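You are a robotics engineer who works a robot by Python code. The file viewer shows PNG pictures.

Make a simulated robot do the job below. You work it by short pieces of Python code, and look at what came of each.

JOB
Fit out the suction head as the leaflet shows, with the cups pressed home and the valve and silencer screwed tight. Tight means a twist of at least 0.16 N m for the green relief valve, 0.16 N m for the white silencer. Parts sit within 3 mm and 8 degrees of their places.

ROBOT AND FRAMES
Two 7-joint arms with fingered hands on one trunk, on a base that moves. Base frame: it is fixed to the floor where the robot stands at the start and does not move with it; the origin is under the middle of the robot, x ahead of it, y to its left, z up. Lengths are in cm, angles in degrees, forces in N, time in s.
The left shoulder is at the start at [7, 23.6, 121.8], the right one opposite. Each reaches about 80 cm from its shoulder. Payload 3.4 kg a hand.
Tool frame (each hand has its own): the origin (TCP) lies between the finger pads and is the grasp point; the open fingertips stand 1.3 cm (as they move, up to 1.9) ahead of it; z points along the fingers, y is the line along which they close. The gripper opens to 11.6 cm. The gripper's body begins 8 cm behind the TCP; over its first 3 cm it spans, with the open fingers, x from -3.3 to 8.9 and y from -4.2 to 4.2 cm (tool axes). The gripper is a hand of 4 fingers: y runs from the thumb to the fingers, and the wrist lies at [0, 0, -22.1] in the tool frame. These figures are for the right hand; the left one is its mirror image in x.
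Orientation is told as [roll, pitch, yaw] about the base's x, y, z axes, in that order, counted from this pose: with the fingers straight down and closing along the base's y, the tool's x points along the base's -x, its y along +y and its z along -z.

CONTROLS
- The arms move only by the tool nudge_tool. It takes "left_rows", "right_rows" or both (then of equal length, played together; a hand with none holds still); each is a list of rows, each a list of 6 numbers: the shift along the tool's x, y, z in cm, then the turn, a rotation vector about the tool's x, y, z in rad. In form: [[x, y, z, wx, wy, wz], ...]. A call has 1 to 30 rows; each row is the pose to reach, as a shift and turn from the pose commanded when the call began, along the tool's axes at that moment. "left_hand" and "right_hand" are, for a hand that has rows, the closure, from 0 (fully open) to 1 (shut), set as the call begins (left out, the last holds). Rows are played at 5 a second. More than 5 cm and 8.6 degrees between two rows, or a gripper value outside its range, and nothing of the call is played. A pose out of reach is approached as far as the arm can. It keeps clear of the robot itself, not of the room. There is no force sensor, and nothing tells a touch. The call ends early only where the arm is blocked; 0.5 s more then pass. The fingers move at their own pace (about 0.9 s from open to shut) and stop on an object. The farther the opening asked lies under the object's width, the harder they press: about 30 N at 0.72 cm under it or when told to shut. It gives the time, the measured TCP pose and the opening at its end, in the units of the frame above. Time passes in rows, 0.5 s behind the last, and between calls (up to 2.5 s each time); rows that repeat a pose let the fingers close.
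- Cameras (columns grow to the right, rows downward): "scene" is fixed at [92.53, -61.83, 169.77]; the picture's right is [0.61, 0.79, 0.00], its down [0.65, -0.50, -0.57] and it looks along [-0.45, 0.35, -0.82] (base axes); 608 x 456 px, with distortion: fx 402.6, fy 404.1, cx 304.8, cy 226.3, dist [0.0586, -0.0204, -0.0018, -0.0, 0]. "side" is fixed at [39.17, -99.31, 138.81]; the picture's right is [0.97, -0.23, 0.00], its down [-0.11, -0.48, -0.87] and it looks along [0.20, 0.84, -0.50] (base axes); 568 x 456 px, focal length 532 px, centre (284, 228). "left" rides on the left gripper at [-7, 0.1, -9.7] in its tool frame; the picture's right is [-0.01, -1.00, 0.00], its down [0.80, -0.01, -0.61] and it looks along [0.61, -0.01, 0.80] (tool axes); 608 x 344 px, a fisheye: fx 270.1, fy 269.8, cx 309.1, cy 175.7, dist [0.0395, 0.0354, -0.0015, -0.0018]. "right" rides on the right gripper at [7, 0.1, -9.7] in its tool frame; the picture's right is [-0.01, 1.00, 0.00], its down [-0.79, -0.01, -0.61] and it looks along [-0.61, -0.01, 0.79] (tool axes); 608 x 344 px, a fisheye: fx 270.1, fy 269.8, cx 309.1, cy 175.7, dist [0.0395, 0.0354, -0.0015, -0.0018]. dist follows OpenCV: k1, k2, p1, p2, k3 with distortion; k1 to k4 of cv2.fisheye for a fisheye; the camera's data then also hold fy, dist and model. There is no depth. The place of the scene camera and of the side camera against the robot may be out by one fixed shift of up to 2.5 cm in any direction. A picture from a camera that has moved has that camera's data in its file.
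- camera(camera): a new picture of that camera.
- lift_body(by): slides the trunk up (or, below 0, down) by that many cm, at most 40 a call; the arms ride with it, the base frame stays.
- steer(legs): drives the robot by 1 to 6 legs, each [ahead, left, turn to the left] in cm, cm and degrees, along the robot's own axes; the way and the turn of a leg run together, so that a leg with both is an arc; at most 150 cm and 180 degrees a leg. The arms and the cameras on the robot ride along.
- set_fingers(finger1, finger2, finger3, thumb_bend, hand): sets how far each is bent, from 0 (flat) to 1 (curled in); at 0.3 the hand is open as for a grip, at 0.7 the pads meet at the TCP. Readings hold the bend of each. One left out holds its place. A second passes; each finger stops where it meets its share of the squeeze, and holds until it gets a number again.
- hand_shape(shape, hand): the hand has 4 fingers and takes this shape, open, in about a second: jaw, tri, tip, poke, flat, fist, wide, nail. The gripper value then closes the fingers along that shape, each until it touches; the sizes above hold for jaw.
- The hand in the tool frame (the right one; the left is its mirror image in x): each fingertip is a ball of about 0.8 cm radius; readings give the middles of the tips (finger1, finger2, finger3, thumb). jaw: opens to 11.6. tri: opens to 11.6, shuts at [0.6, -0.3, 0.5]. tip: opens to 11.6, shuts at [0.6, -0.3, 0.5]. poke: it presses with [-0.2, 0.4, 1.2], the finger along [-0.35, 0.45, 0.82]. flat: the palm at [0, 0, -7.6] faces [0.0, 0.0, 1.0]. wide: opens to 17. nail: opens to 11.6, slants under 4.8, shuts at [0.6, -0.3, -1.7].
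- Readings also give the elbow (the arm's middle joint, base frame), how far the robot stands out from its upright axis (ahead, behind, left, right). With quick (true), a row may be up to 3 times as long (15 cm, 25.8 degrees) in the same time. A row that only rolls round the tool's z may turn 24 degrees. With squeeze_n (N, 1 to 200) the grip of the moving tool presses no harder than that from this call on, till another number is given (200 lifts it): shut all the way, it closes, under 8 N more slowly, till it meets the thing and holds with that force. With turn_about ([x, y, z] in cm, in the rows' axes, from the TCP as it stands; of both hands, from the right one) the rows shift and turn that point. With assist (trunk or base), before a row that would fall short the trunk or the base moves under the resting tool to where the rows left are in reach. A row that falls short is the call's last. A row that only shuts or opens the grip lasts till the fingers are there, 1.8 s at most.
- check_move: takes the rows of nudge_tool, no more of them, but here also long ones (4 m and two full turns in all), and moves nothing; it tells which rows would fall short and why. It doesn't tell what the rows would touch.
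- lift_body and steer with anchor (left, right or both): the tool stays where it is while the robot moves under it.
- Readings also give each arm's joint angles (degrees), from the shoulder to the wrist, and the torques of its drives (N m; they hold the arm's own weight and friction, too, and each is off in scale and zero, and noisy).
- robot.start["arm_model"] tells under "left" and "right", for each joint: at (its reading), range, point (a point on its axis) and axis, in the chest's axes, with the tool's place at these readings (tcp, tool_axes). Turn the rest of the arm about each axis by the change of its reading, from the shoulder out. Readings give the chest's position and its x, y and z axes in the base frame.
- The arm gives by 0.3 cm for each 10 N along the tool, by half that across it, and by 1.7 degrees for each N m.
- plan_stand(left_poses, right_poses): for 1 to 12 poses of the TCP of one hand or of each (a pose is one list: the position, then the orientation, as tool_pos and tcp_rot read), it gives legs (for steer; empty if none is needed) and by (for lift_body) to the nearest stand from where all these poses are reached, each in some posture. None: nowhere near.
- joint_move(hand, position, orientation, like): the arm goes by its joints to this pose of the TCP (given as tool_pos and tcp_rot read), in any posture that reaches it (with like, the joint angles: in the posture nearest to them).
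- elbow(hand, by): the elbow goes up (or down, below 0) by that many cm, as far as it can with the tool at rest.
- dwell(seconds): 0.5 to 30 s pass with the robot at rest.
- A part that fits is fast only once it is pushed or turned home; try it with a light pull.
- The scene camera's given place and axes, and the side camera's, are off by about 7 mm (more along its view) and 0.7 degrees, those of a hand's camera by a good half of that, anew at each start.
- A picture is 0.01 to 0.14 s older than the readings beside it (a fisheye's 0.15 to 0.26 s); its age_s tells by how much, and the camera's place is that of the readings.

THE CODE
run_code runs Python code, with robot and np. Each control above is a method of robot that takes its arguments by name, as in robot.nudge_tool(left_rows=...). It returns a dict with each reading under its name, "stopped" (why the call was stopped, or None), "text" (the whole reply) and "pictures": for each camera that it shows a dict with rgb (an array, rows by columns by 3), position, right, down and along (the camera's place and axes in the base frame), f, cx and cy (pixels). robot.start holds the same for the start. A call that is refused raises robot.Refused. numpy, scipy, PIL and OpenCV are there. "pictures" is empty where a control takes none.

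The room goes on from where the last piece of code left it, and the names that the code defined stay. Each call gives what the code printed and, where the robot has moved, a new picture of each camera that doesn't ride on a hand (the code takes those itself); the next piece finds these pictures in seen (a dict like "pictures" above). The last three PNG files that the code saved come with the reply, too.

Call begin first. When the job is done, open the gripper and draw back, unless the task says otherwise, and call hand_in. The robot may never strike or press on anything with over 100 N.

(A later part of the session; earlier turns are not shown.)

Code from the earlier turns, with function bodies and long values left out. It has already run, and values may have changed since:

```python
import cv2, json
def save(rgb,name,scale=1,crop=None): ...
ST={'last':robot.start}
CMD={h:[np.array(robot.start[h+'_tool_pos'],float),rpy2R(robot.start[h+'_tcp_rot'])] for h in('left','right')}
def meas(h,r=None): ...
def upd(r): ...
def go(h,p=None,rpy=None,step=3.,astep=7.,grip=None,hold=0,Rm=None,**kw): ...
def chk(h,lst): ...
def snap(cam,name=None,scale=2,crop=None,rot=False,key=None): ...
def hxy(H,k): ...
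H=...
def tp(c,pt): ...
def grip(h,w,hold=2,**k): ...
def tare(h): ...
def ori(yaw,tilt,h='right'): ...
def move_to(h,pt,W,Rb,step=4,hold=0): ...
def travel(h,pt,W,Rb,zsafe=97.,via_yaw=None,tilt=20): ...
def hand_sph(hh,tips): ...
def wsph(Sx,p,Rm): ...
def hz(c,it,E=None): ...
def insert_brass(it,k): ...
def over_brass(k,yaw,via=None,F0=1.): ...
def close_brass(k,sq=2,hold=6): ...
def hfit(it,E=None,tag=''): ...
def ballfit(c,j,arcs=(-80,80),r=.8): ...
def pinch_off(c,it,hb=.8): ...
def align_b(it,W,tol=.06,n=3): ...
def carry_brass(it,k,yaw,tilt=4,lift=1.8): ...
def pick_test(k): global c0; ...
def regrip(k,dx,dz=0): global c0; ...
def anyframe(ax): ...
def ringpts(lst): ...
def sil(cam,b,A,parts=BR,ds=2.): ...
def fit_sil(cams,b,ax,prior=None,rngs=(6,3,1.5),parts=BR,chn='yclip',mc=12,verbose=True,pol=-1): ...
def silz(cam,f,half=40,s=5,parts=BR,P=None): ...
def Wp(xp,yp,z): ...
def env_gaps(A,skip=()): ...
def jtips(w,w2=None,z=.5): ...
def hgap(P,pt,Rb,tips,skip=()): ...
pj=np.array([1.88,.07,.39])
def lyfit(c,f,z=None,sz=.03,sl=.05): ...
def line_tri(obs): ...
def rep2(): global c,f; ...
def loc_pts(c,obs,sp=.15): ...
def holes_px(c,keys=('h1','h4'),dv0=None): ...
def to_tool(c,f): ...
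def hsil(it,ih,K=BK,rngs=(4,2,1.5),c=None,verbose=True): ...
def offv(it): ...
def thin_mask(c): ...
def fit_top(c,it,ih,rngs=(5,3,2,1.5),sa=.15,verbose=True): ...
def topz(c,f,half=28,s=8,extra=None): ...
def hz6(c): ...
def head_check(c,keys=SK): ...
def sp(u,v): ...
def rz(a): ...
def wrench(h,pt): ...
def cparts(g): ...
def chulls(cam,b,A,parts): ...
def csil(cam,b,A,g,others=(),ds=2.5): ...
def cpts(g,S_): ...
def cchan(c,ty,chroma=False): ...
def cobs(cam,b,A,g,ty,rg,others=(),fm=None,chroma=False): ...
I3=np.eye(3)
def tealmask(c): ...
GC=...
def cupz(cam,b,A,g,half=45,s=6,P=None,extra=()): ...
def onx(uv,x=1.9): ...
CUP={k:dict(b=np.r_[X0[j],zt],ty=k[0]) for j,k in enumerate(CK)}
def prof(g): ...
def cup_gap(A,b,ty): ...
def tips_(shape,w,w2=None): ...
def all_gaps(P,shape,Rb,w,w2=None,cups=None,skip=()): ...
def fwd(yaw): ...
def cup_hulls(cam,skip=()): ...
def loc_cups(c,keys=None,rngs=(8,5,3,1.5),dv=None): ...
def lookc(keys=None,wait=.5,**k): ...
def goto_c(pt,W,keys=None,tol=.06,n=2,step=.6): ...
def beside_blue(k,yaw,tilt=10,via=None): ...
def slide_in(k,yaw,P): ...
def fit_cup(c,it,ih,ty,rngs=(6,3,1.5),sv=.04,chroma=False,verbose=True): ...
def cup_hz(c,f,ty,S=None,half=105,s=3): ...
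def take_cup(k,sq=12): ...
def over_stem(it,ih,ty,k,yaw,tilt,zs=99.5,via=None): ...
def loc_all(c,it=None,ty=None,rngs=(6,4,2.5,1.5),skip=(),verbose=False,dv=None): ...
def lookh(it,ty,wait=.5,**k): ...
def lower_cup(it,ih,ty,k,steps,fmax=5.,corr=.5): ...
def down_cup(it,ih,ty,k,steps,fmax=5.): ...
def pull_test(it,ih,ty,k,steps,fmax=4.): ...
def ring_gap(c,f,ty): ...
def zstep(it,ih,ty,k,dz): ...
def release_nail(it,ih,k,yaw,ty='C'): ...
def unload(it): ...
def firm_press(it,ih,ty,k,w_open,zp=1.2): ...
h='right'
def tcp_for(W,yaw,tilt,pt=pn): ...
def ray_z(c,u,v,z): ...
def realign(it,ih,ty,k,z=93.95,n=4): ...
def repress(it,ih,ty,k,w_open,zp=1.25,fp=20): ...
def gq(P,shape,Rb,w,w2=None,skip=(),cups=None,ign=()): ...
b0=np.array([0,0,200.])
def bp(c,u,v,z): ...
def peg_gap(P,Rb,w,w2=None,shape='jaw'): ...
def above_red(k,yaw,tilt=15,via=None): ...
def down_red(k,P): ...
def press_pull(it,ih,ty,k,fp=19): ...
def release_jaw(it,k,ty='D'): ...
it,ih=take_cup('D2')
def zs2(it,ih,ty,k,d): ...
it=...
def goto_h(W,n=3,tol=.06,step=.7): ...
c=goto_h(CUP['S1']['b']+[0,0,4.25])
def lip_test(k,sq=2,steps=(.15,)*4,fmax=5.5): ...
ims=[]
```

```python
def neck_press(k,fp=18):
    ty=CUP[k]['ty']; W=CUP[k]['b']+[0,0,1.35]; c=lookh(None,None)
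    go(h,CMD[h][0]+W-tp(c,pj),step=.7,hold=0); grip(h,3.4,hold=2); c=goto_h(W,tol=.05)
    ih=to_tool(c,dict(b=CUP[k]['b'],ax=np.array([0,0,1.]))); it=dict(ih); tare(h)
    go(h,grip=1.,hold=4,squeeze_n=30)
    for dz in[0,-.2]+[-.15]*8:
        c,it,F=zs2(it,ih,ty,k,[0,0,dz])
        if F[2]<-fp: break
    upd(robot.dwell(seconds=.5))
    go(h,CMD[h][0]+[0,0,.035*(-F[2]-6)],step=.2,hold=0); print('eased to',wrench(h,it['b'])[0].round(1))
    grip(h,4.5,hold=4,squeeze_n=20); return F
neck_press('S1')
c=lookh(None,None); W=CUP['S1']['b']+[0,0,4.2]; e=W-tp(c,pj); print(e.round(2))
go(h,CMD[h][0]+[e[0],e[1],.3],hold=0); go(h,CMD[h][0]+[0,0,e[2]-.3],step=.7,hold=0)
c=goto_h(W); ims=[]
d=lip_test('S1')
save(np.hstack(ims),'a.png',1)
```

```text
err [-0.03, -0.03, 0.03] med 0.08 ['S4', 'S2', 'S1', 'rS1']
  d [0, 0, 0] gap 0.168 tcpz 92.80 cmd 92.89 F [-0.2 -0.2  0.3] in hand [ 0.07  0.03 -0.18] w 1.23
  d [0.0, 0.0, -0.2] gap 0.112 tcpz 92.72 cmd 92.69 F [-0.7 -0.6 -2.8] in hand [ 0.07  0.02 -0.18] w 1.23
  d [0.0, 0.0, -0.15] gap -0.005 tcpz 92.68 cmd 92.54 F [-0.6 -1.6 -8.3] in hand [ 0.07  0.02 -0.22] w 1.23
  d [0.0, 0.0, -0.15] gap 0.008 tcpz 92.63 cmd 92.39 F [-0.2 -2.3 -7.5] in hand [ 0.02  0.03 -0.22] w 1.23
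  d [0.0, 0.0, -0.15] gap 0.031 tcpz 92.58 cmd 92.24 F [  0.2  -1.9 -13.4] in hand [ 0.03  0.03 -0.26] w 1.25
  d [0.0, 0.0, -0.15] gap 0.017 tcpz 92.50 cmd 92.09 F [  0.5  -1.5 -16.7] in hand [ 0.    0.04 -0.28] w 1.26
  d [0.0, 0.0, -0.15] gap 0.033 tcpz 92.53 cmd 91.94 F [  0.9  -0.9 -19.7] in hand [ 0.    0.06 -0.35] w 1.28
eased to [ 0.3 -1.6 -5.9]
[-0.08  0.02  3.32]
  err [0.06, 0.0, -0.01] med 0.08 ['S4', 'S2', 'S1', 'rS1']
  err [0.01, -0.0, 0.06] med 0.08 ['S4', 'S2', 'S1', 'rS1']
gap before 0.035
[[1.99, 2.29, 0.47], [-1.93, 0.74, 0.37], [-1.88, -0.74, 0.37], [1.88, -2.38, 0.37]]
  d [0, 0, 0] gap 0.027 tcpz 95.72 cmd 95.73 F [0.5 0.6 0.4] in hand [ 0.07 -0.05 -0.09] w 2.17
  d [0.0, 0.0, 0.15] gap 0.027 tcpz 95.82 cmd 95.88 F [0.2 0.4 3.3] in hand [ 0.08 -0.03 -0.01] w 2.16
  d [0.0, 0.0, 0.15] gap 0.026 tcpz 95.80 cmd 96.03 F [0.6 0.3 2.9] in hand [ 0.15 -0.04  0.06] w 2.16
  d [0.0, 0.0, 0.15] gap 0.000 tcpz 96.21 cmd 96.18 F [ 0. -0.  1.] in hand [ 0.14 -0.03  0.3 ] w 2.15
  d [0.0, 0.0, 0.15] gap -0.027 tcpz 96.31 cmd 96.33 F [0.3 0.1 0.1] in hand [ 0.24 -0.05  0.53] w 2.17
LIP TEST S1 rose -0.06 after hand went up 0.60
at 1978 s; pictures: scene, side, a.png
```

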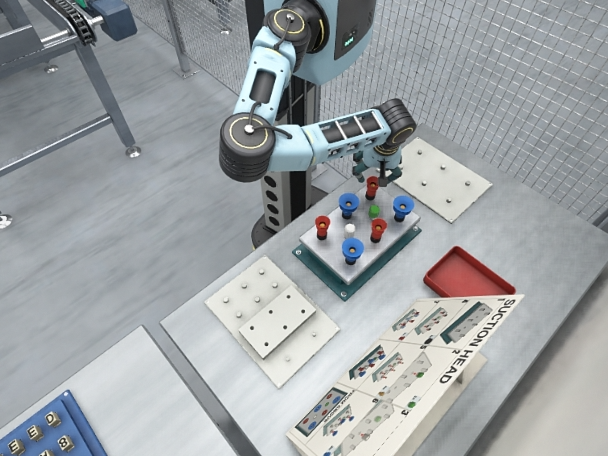

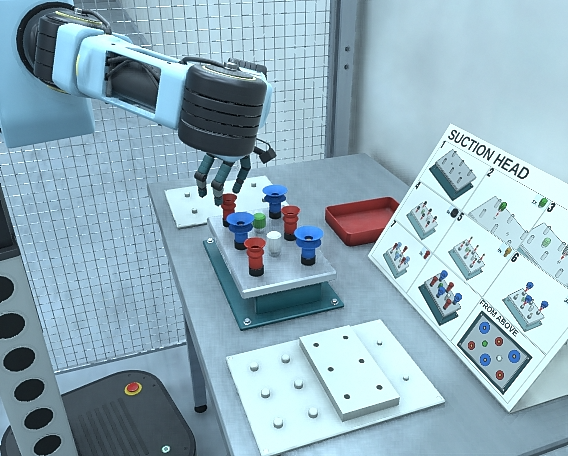

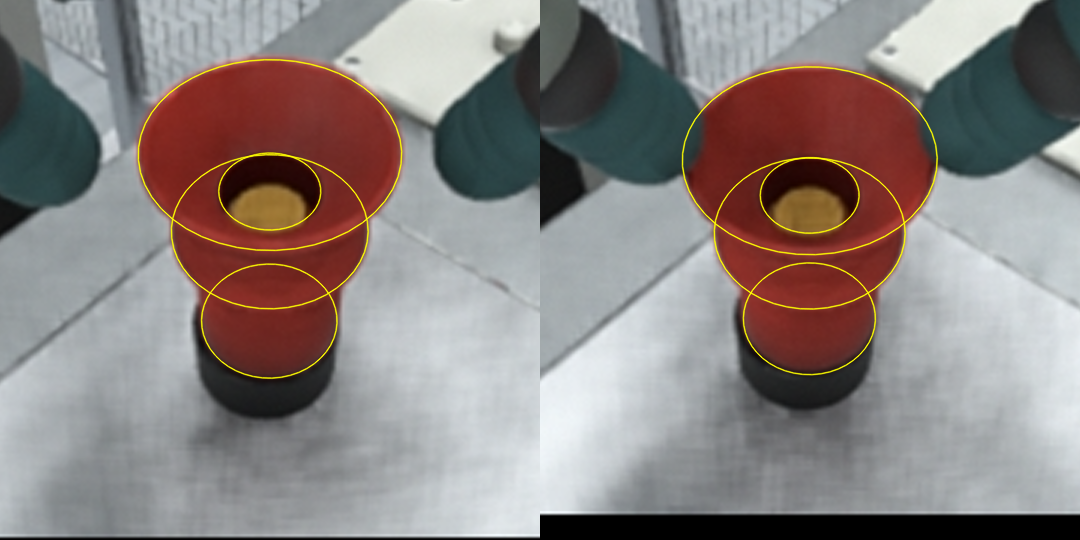

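```python
go(h,CMD[h][0]+[0,0,4],step=1.5,hold=0)
for k in ('S4','S2','S5','S6','S3'):
    ty=CUP[k]['ty']; out=[]
    for yaw in range(21,232,15):
        Rb=ori(yaw,20); Pp=CUP[k]['b']+[0,0,4.2]; r=GC[ty][4]
        gs=gq(Pp,'jaw',Rb,2*r-.4,0.,skip=(k,))+gq(Pp,'jaw',Rb,2*r+.9,skip=(k,))
        out.append((yaw,min(gs)[0]))
    print(k,out)
A=wsph(hand_sph('right',tips_('jaw',4.6,0.)),b0+[0,0,4.2]-ori(0,20)@pj,ori(0,20)); print('idle fingers to own blue lip',cup_gap(A[16:48],b0,'C'))
```

```text
S4 [(21, 2.03), (36, 2.47), (51, 3.31), (66, 3.07), (81, 2.65), (96, 2.72), (111, 2.4), (126, 1.92), (141, 1.78), (156, 1.99), (171, 2.16), (186, 2.18), (201, 2.58), (216, 1.79), (231, 1.45)]
S2 [(21, 1.81), (36, 1.45), (51, 1.15), (66, 1.32), (81, 1.89), (96, 2.5), (111, 2.33), (126, 1.84), (141, 1.37), (156, 1.63), (171, 2.16), (186, 2.07), (201, 2.03), (216, 1.54), (231, 1.26)]
S5 [(21, 1.79), (36, 1.75), (51, 1.28), (66, 1.35), (81, 1.96), (96, 2.27), (111, 2.02), (126, 1.33), (141, 1.17), (156, 1.6), (171, 1.89), (186, 1.86), (201, 1.79), (216, 1.75), (231, 1.28)]
S6 [(21, 2.17), (36, 1.54), (51, 1.26), (66, 1.41), (81, 1.93), (96, 1.77), (111, 1.87), (126, 1.84), (141, 1.37), (156, 1.63), (171, 1.99), (186, 1.77), (201, 1.81), (216, 1.45), (231, 1.15)]
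S3 [(21, 1.94), (36, 1.75), (51, 1.28), (66, 1.35), (81, 1.89), (96, 1.85), (111, 2.02), (126, 1.33), (141, 1.17), (156, 1.6), (171, 2.31), (186, 1.86), (201, 1.79), (216, 2.1), (231, 2.8)]
idle fingers to own blue lip 0.6249305288096733
at 1979 s; pictures: scene, side
```

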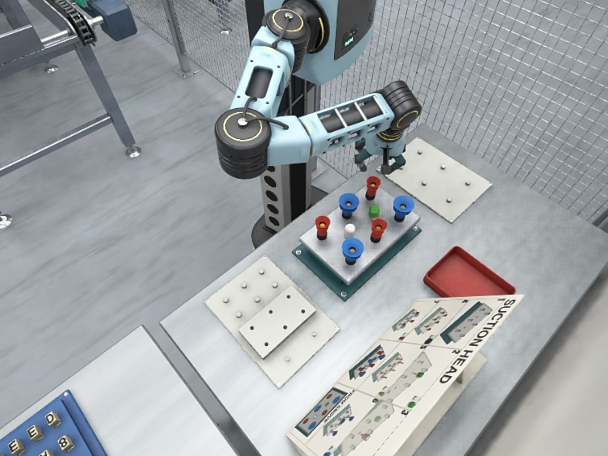

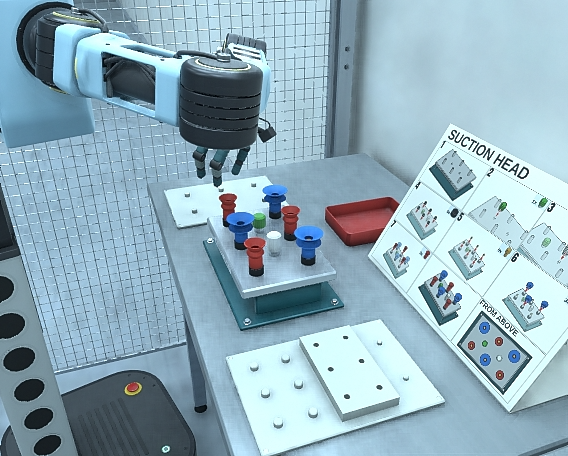

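```python
def to_lip(k,yaw=180,tilt=20):
    ty=CUP[k]['ty']; W=CUP[k]['b']+[0,0,4.2]; Rb=ori(yaw,tilt)
    travel(h,pj,W+[0,0,2.5],Rb,zsafe=99.); grip(h,2*GC[ty][4]+.9,hold=2,squeeze_n=20)
    goto_h(W+[0,0,2.5],n=1,tol=.12); go(h,CMD[h][0]-[0,0,2.5],step=.7,hold=0); return goto_h(W)
def lip_test(k,sq=2,steps=(.15,)*4,fmax=5.):
    ty=CUP[k]['ty']; c=ST['cam']; ih=to_tool(c,dict(b=CUP[k]['b'],ax=np.array([0,0,1.]))); it=dict(ih); tare(h)
    go(h,grip=1.,hold=6,squeeze_n=sq); print(ST['last']['right_fingertips']); up=0
    for dz in (0,)+tuple(steps):
        c,it,F=zs2(it,ih,ty,k,[0,0,dz]); up+=dz
        if dz==0: i0=dict(it); ims.append(cup_hz(c,it,ty,half=100,s=2))
        if F[2]>fmax: break
    slip=-(it['b']-i0['b'])@ih['ax']; ims.append(cup_hz(c,it,ty,half=100,s=2)); print('LIP TEST',k,'hand up %.2f, slid in the fingers %.2f'%(up,slip))
    if slip<.2: go(h,CMD[h][0]-[0,0,up],step=.3,hold=1)
    grip(h,2*GC[ty][4]+.9,hold=4,squeeze_n=20); return slip
ims=[]
c=to_lip('S4'); print(ST['last']['right_joint angles'])
d=lip_test('S4')
save(np.hstack(ims),'a.png',1.4)
```

```text
err [0.05, -0.21, 0.15] med 0.07 ['S4', 'S6', 'S5', 'S3', 'S1', 'rS6', 'rS5']
  err [0.02, -0.0, 0.03] med 0.09 ['S4', 'S6', 'S5', 'S3', 'S1', 'rS6', 'rS5']
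  err [0.09, 0.05, 0.05] med 0.09 ['S4', 'S6', 'S5', 'S3', 'S1', 'rS6', 'rS5']
  err [-0.03, -0.04, 0.01] med 0.09 ['S4', 'S6', 'S5', 'S3', 'S1', 'rS6', 'rS5']
[76.4, 57.6, -87.9, 104.4, -80.8, 90.9, -23.9]
[[1.83, 3.2, 0.44], [-1.95, 0.76, 0.49], [-1.83, -0.69, 0.43], [1.87, -3.12, 0.4]]
  d [0, 0, 0] gap 0.042 tcpz 95.81 cmd 95.94 F [ 0.  -0.4  1.3] in hand [ 0.03  0.01 -0.06] w 3.06
  d [0.0, 0.0, 0.15] gap 0.074 tcpz 95.96 cmd 96.09 F [-0.2 -0.4  1.5] in hand [0.07 0.05 0.11] w 3.01
  d [0.0, 0.0, 0.15] gap 0.058 tcpz 96.00 cmd 96.24 F [ 0.  -0.5  3.7] in hand [0.09 0.01 0.12] w 3.01
  d [0.0, 0.0, 0.15] gap 0.087 tcpz 96.31 cmd 96.39 F [ 0.1 -0.2  1.6] in hand [0.2  0.02 0.33] w 2.99
  d [0.0, 0.0, 0.15] gap 0.060 tcpz 96.48 cmd 96.54 F [0.1 0.1 0.1] in hand [ 0.23 -0.01  0.59] w 2.87
LIP TEST S4 hand up 0.60, slid in the fingers 0.68
at 1995 s; pictures: scene, side, a.png
```

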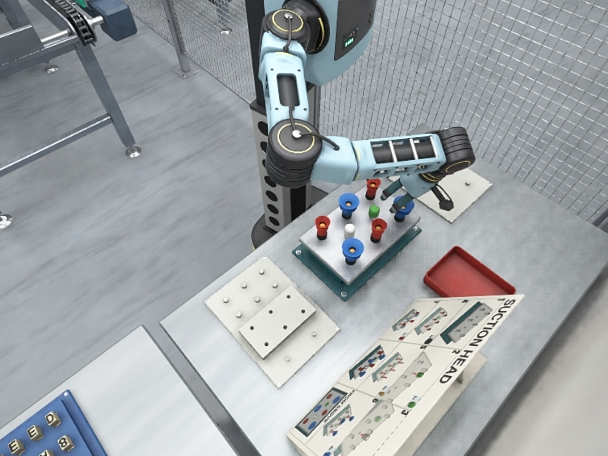

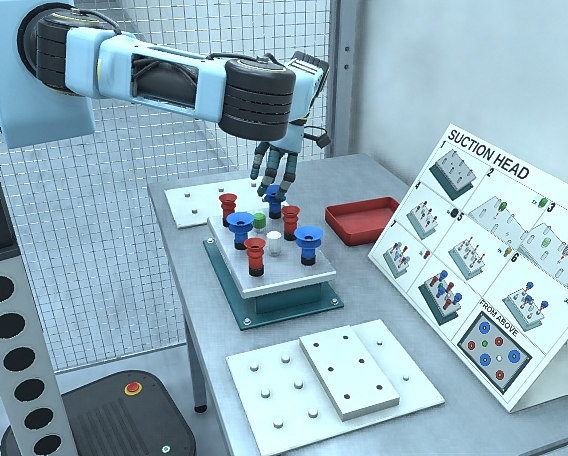

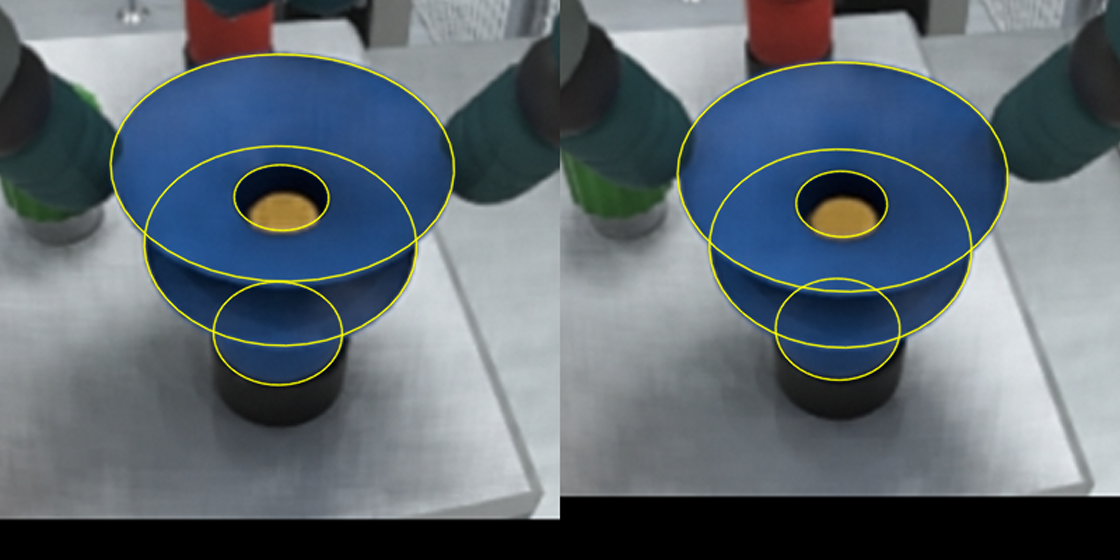

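```python
ims=[]
for k in ('S2','S6'):
    c=to_lip(k); print(ST['last']['right_joint angles'])
    d=lip_test(k)
save(np.hstack(ims),'a.png',.9)
```

```text
err [0.1, -0.11, 0.11] med 0.08 ['S2', 'S3', 'S1', 'rS3', 'rS1']
  err [-0.03, -0.06, -0.03] med 0.08 ['S2', 'S3', 'S1', 'rS3', 'rS1']
  err [-0.01, -0.07, 0.07] med 0.10 ['S2', 'S3', 'S1', 'V', 'rS3', 'rS1']
  err [-0.01, -0.0, 0.03] med 0.09 ['S2', 'S3', 'S1', 'V', 'rS3', 'rS1']
[70.7, 85.2, -87.2, 129.5, -83.5, 87.3, -27.0]
[[1.85, 3.19, 0.56], [-1.9, 0.73, 0.47], [-1.91, -0.66, 0.48], [1.91, -3.13, 0.48]]
  d [0, 0, 0] gap -0.034 tcpz 95.85 cmd 95.92 F [ 0.1 -0.3  1.4] in hand [ 0.01 -0.01 -0.06] w 3.05
  d [0.0, 0.0, 0.15] gap -0.025 tcpz 95.93 cmd 96.07 F [-0.1 -1.1  3.7] in hand [ 0.04 -0.04 -0.02] w 3.07
  d [0.0, 0.0, 0.15] gap -0.018 tcpz 96.14 cmd 96.22 F [ 0.2 -0.3  1.3] in hand [ 0.13 -0.02  0.14] w 3.05
  d [0.0, 0.0, 0.15] gap -0.031 tcpz 96.26 cmd 96.37 F [ 0.1 -0.9  2.3] in hand [ 0.12 -0.03  0.25] w 3.06
  d [0.0, 0.0, 0.15] gap -0.005 tcpz 96.46 cmd 96.52 F [-0.  -0.8 -0.8] in hand [ 0.28 -0.06  0.63] w 2.88
LIP TEST S2 hand up 0.60, slid in the fingers 0.74
  err [0.02, -0.23, 0.2] med 0.05 ['S4', 'S6', 'S5', 'S3', 'rS5']
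  err [0.01, -0.0, -0.02] med 0.06 ['S4', 'S6', 'S5', 'S3', 'rS6', 'rS5']
  err [-0.03, 0.06, -0.02] med 0.08 ['S4', 'S6', 'S5', 'S3', 'rS5']
  err [-0.01, -0.01, 0.07] med 0.06 ['S4', 'S6', 'S5', 'S3', 'rS5']
[69.4, 82.5, -82.0, 103.0, -82.4, 94.0, -50.2]
[[1.85, 2.95, 0.5], [-1.89, 0.78, 0.44], [-1.91, -0.69, 0.35], [1.91, -2.96, 0.42]]
  d [0, 0, 0] gap 0.063 tcpz 95.72 cmd 95.92 F [0.1 0.  0.6] in hand [ 0.02  0.   -0.04] w 2.96
  d [0.0, 0.0, 0.15] gap 0.086 tcpz 95.77 cmd 96.07 F [0.2 0.2 3.6] in hand [ 0.05  0.02 -0.02] w 2.96
  d [0.0, 0.0, 0.15] gap 0.070 tcpz 95.94 cmd 96.22 F [0.2 0.4 3.6] in hand [0.12 0.04 0.12] w 2.96
  d [0.0, 0.0, 0.15] gap 0.072 tcpz 96.15 cmd 96.37 F [-0.3  0.1  2. ] in hand [0.13 0.02 0.23] w 2.98
  d [0.0, 0.0, 0.15] gap 0.070 tcpz 96.32 cmd 96.52 F [0.2 0.1 1.1] in hand [0.23 0.02 0.39] w 2.91
LIP TEST S6 hand up 0.60, slid in the fingers 0.48
at 2028 s; pictures: scene, side, a.png
```

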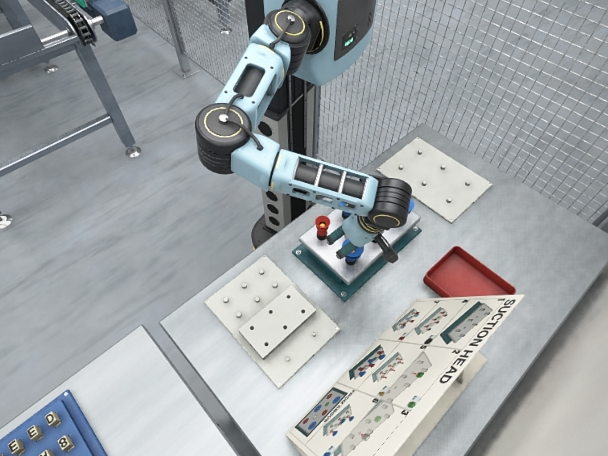

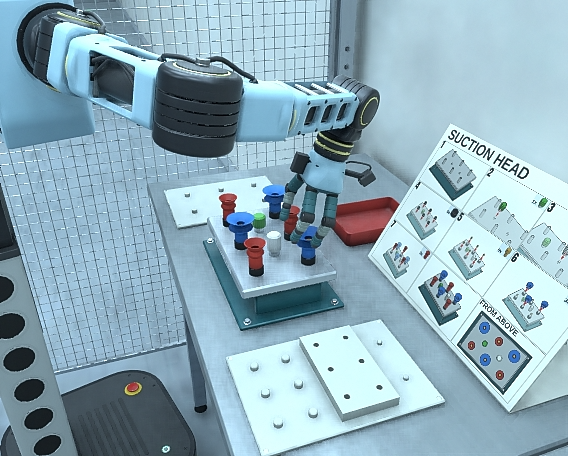

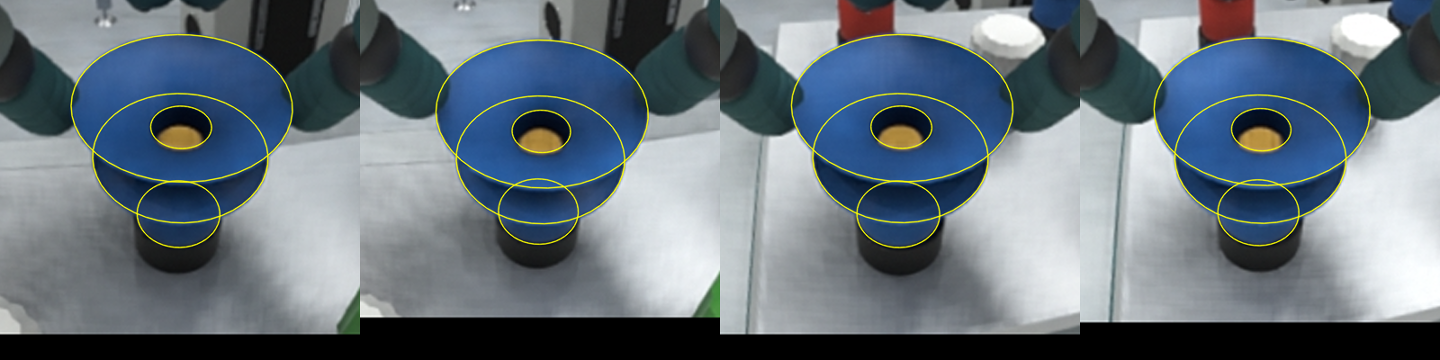

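```python
ims=[]
for k in ('S5','S3'):
    c=to_lip(k); print(ST['last']['right_joint angles'])
    d=lip_test(k)
save(np.hstack(ims),'a.png',.9)
```

```text
err [0.03, -0.2, 0.22] med 0.09 ['S4', 'S2', 'S6', 'S5', 'rS3', 'rS2', 'rS6', 'rS5']
  err [-0.02, -0.0, 0.07] med 0.10 ['S4', 'S2', 'S6', 'S5', 'rS3', 'rS2', 'rS6', 'rS5']
  err [0.02, 0.03, 0.03] med 0.08 ['S4', 'S2', 'S6', 'S5', 'rS6', 'rS5']
[67.9, 71.6, -78.9, 106.6, -83.0, 94.3, -35.7]
[[1.92, 2.38, 0.47], [-1.94, 0.62, 0.45], [-1.9, -0.66, 0.43], [1.89, -2.42, 0.45]]
  d [0, 0, 0] gap 0.080 tcpz 95.76 cmd 95.96 F [ 0.  -0.3  0.4] in hand [ 0.04  0.   -0.07] w 2.13
  d [0.0, 0.0, 0.15] gap 0.068 tcpz 95.81 cmd 96.11 F [ 0.6 -0.4  2.6] in hand [ 0.05  0.   -0.07] w 2.13
  d [0.0, 0.0, 0.15] gap 0.077 tcpz 96.07 cmd 96.26 F [-0.5 -0.3  2.7] in hand [0.06 0.01 0.15] w 2.09
  d [0.0, 0.0, 0.15] gap 0.087 tcpz 96.24 cmd 96.41 F [ 0.2 -0.3  1.2] in hand [0.1  0.01 0.28] w 2.08
  d [0.0, 0.0, 0.15] gap 0.125 tcpz 96.37 cmd 96.56 F [-0.1 -0.1  0.3] in hand [0.26 0.01 0.54] w 2.02
LIP TEST S5 hand up 0.60, slid in the fingers 0.65
  err [-0.0, -0.13, 0.19] med 0.14 ['S2', 'S3', 'S1', 'V', 'rS3', 'rS2', 'rS1']
  err [0.0, -0.03, 0.04] med 0.13 ['S2', 'S3', 'S1', 'V', 'rS3', 'rS2', 'rS1']
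  err [0.01, 0.04, 0.05] med 0.11 ['S2', 'S3', 'S1', 'V', 'rS3', 'rS2', 'rS1']
[61.7, 99.6, -80.4, 125.6, -82.4, 86.7, -45.4]
[[1.91, 2.31, 0.49], [-1.92, 0.48, 0.47], [-1.92, -0.77, 0.51], [1.82, -2.47, 0.33]]
  d [0, 0, 0] gap 0.195 tcpz 95.82 cmd 95.93 F [0.1 0.1 0.4] in hand [ 0.02 -0.01 -0.05] w 2.11
  d [0.0, 0.0, 0.15] gap 0.190 tcpz 95.90 cmd 96.08 F [-0.5  0.6  3.5] in hand [ 0.06  0.01 -0.  ] w 2.07
  d [0.0, 0.0, 0.15] gap 0.223 tcpz 96.23 cmd 96.23 F [-0.   0.5  2.2] in hand [0.1  0.03 0.13] w 2.09
  d [0.0, 0.0, 0.15] gap 0.201 tcpz 96.27 cmd 96.38 F [-0.2  0.7  1.7] in hand [0.12 0.04 0.3 ] w 2.09
  d [0.0, 0.0, 0.15] gap 0.219 tcpz 96.43 cmd 96.53 F [0.  0.7 1. ] in hand [0.17 0.07 0.5 ] w 2.02
LIP TEST S3 hand up 0.60, slid in the fingers 0.57
at 2058 s; pictures: scene, side, a.png
```

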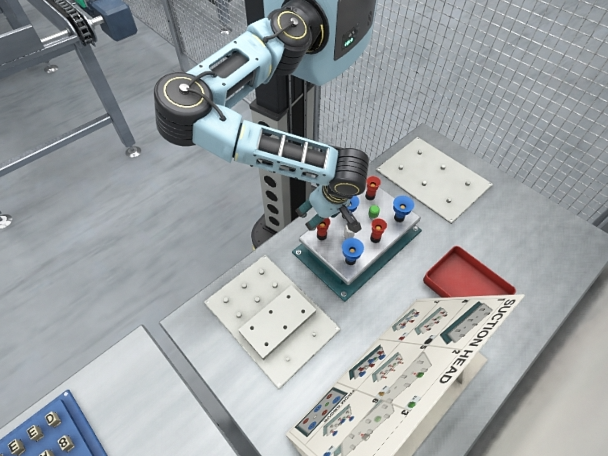

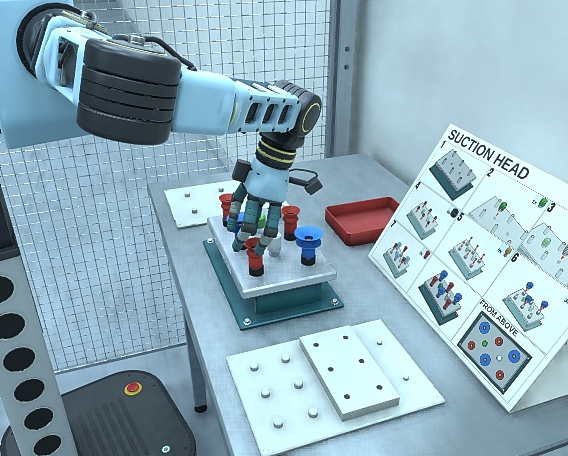

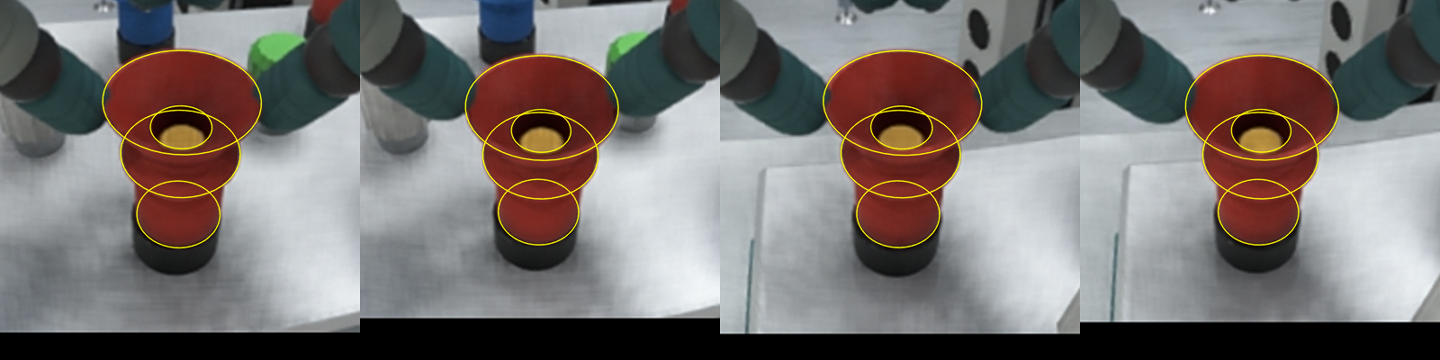

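```python
go(h,CMD[h][0]+[0,0,6],step=1.5,hold=0)
move_to(h,pj,[60,-15,104],ori(90,15),step=3)
move_to(h,pj,[66,-14,107],ori(6,10),step=3,hold=1)
grip(h,11.6,hold=4,squeeze_n=200)
c=lookh(None,None,verbose=True)
save(c['rgb'][::-1,::-1],'a.png',2)
cs=snap('side'); save(cs['rgb'],'b.png',6,crop=(200,170,360,300))
cs2=snap('scene'); save(np.hstack([cv2.resize(cs2['rgb'][165:305,290:430],None,fx=5,fy=5,interpolation=cv2.INTER_CUBIC),cv2.resize(cs['rgb'][255:395,400:540],None,fx=5,fy=5,interpolation=cv2.INTER_CUBIC)]),'c.png',1)
```

```text
dv [ 0.01  0.15 -0.09] [ 0.02 -0.   -0.02] [('S4', 8, 0.1), ('S6', 9, 0.1)]
at 2067 s; pictures: scene, side, a.png, b.png, c.png
```

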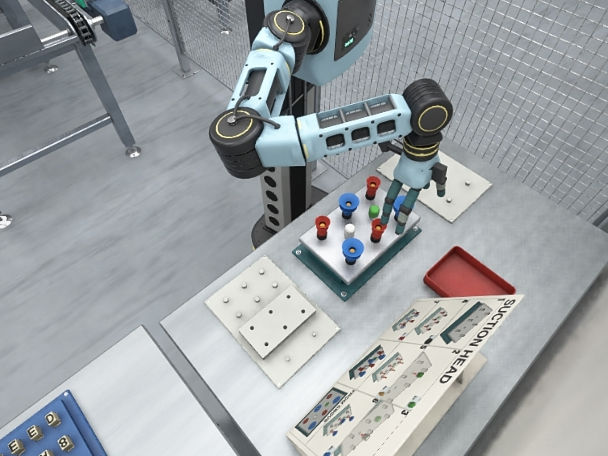

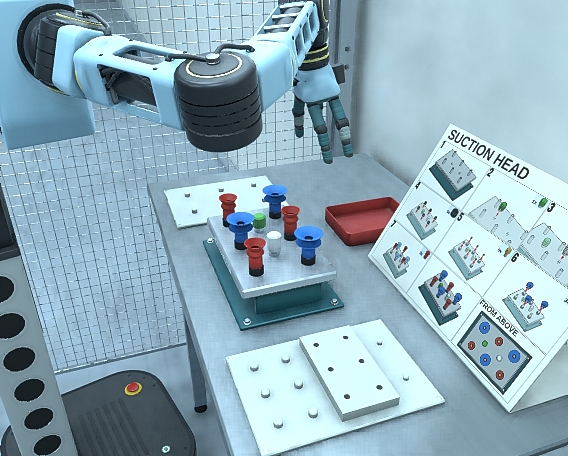

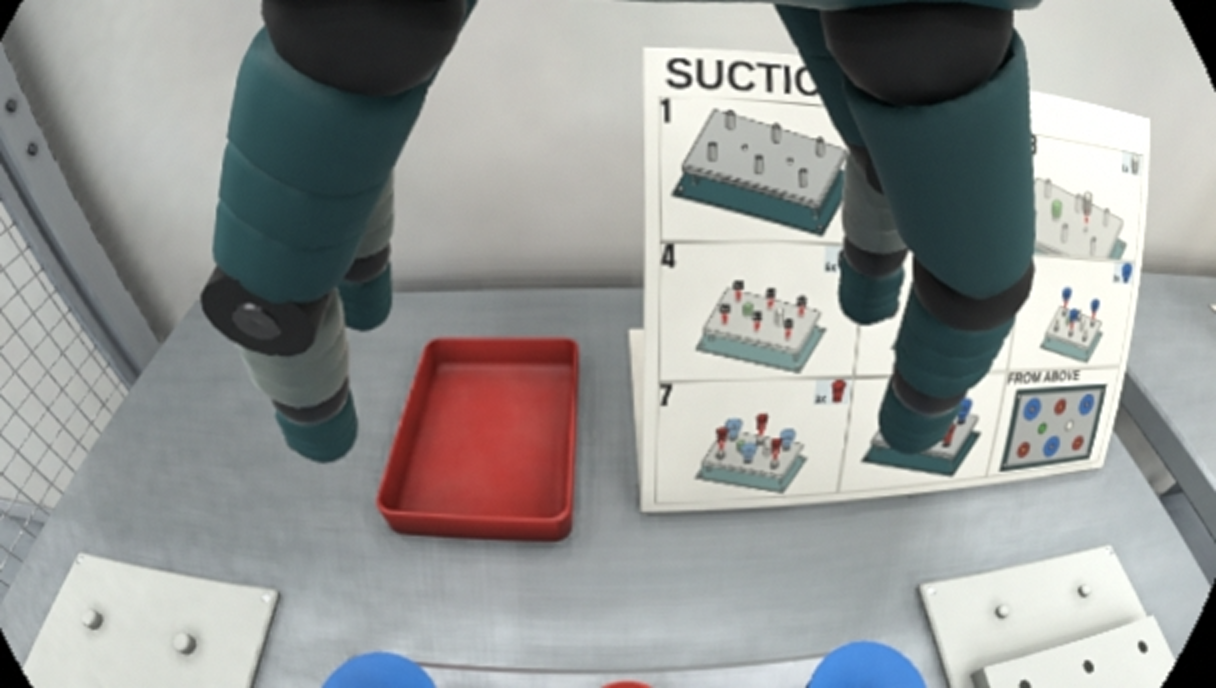

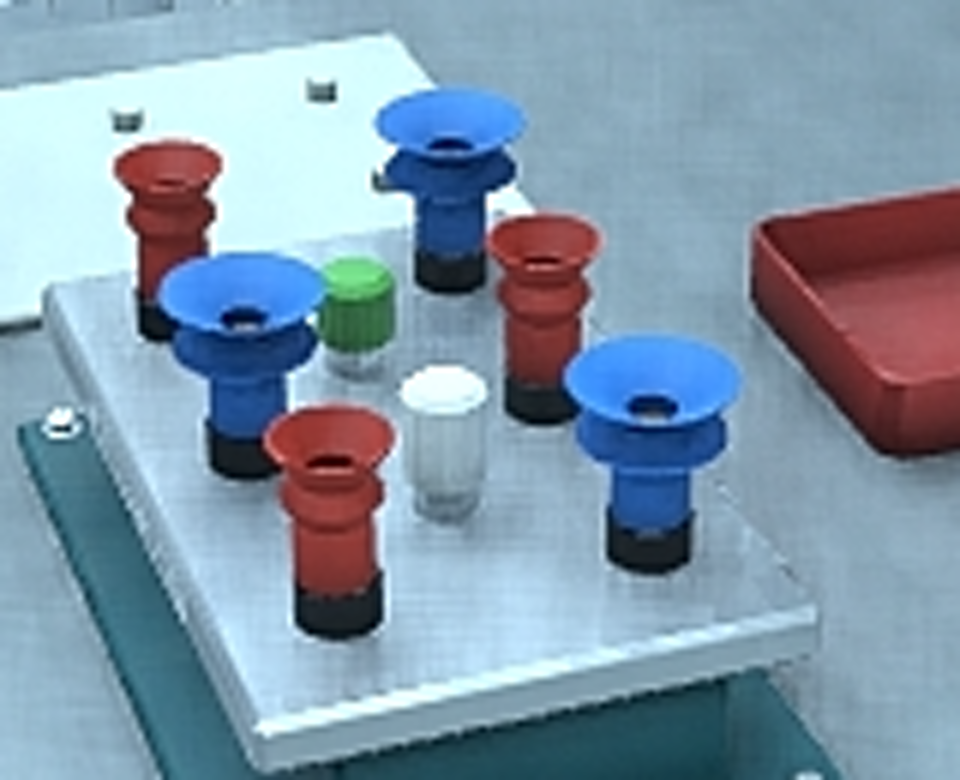

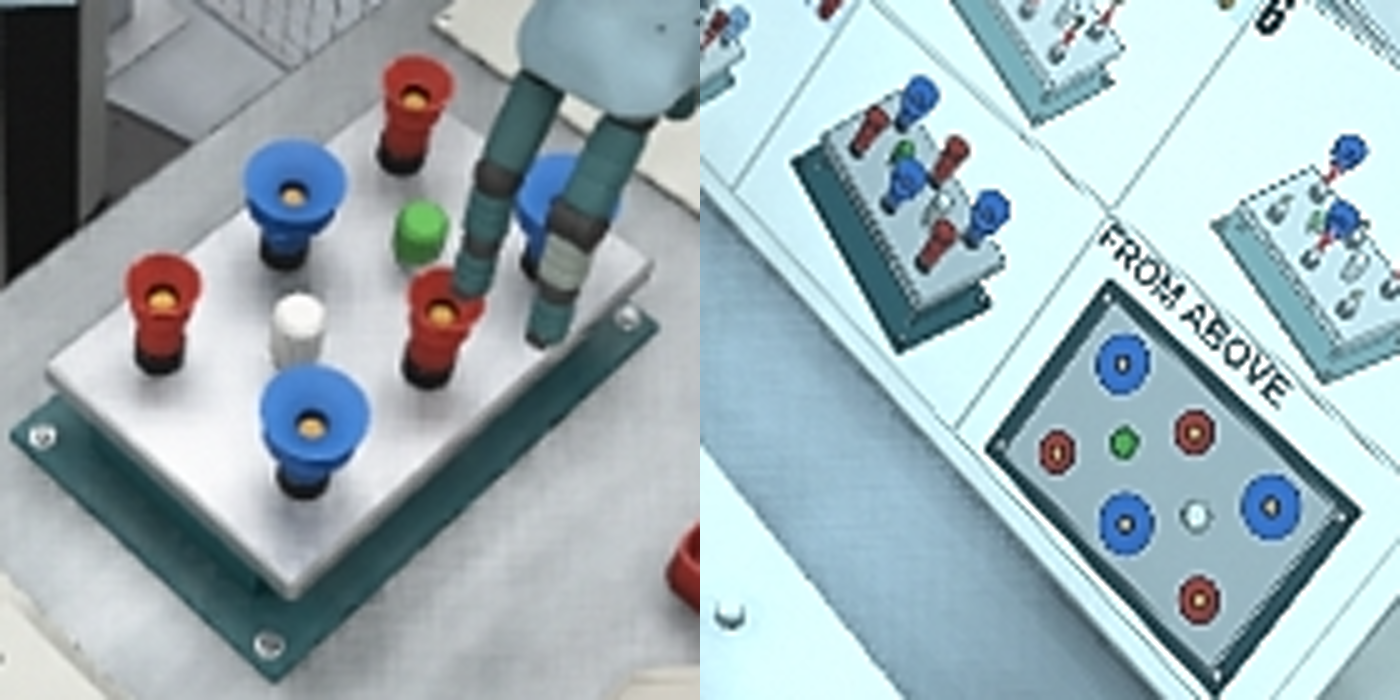

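```python
r=chk(h,[tcp_for([64,-18,114],30,10,pj),tcp_for([60,-40,116],30,10,pj)])
if 'every row is in reach' in r['text']:
    move_to(h,pj,[64,-18,114],ori(30,10),step=3)
    move_to(h,pj,[60,-40,116],ori(30,10),step=3,hold=1)
upd(robot.dwell(seconds=2.))
r=ST['last']; print(r['right_width'],r['left_width'],meas('right')[0],meas('left')[0])
cs2=snap('scene'); save(cs2['rgb'],'a.png',2)
```

```text
every row is in reach
right fingertips at the last pose, as now bent (base frame): [[56.9, -34.4, 115.8], [60.2, -32.5, 116.4], [66.8, -43.9, 116.5], [63.6, -45.8, 115.7]]
11.6 11.44 [ 61.89 -39.21 116.47] [ 69.17   5.7  151.55]
at 2073 s; pictures: scene, side, a.png
```

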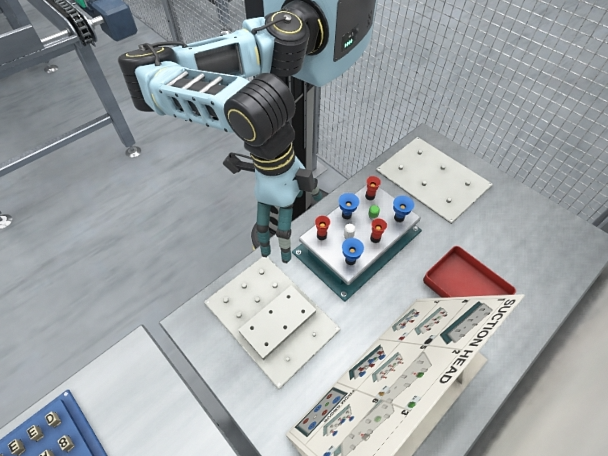

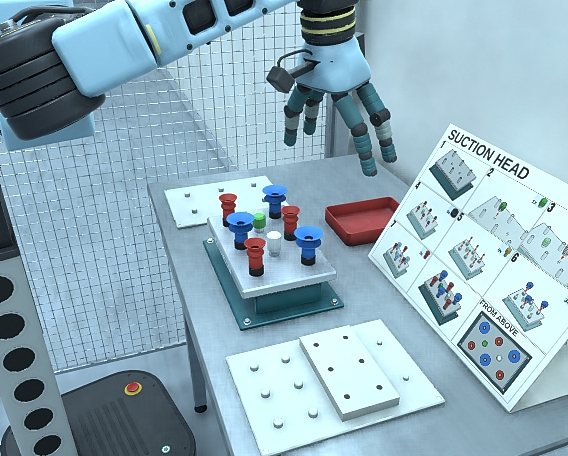

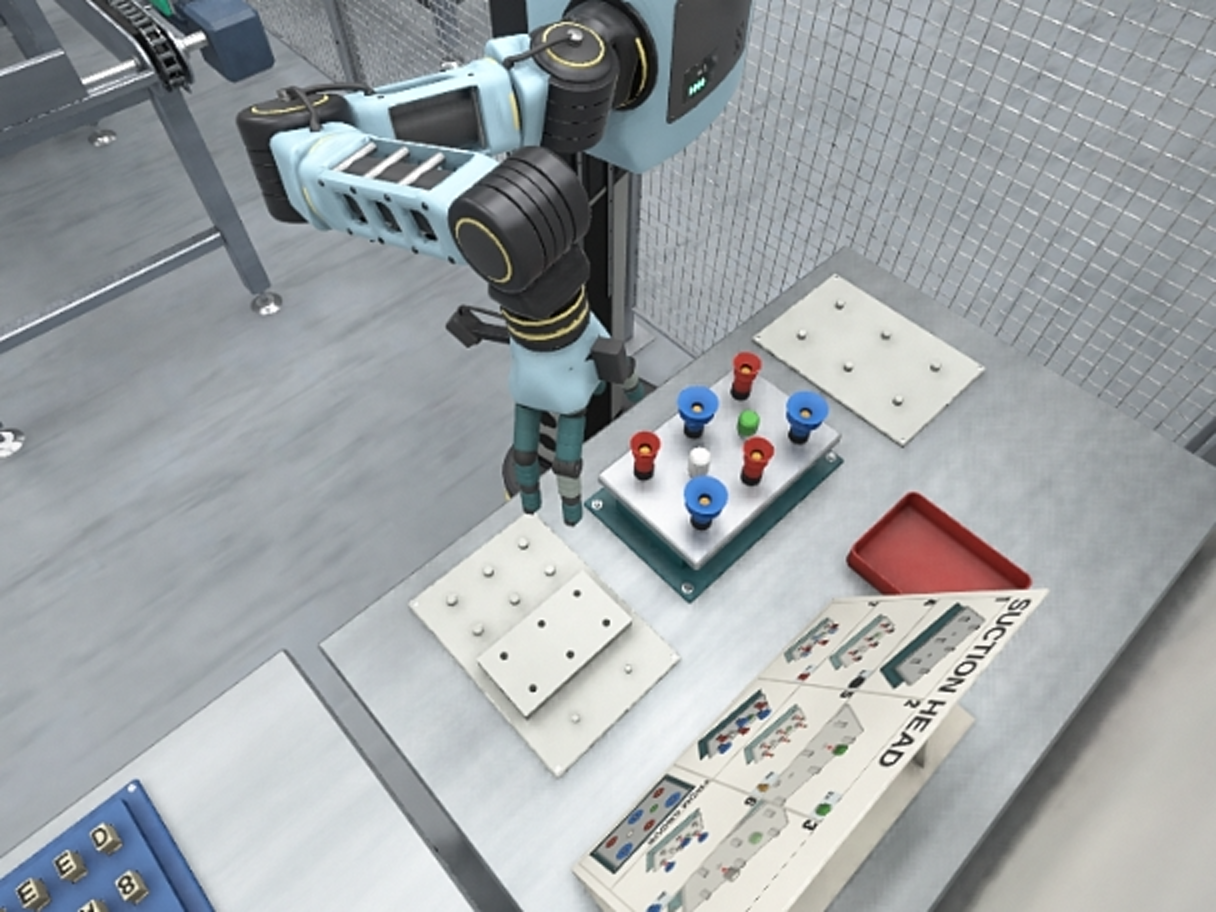

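Request:
hand_in()

```text
Handed in.
```

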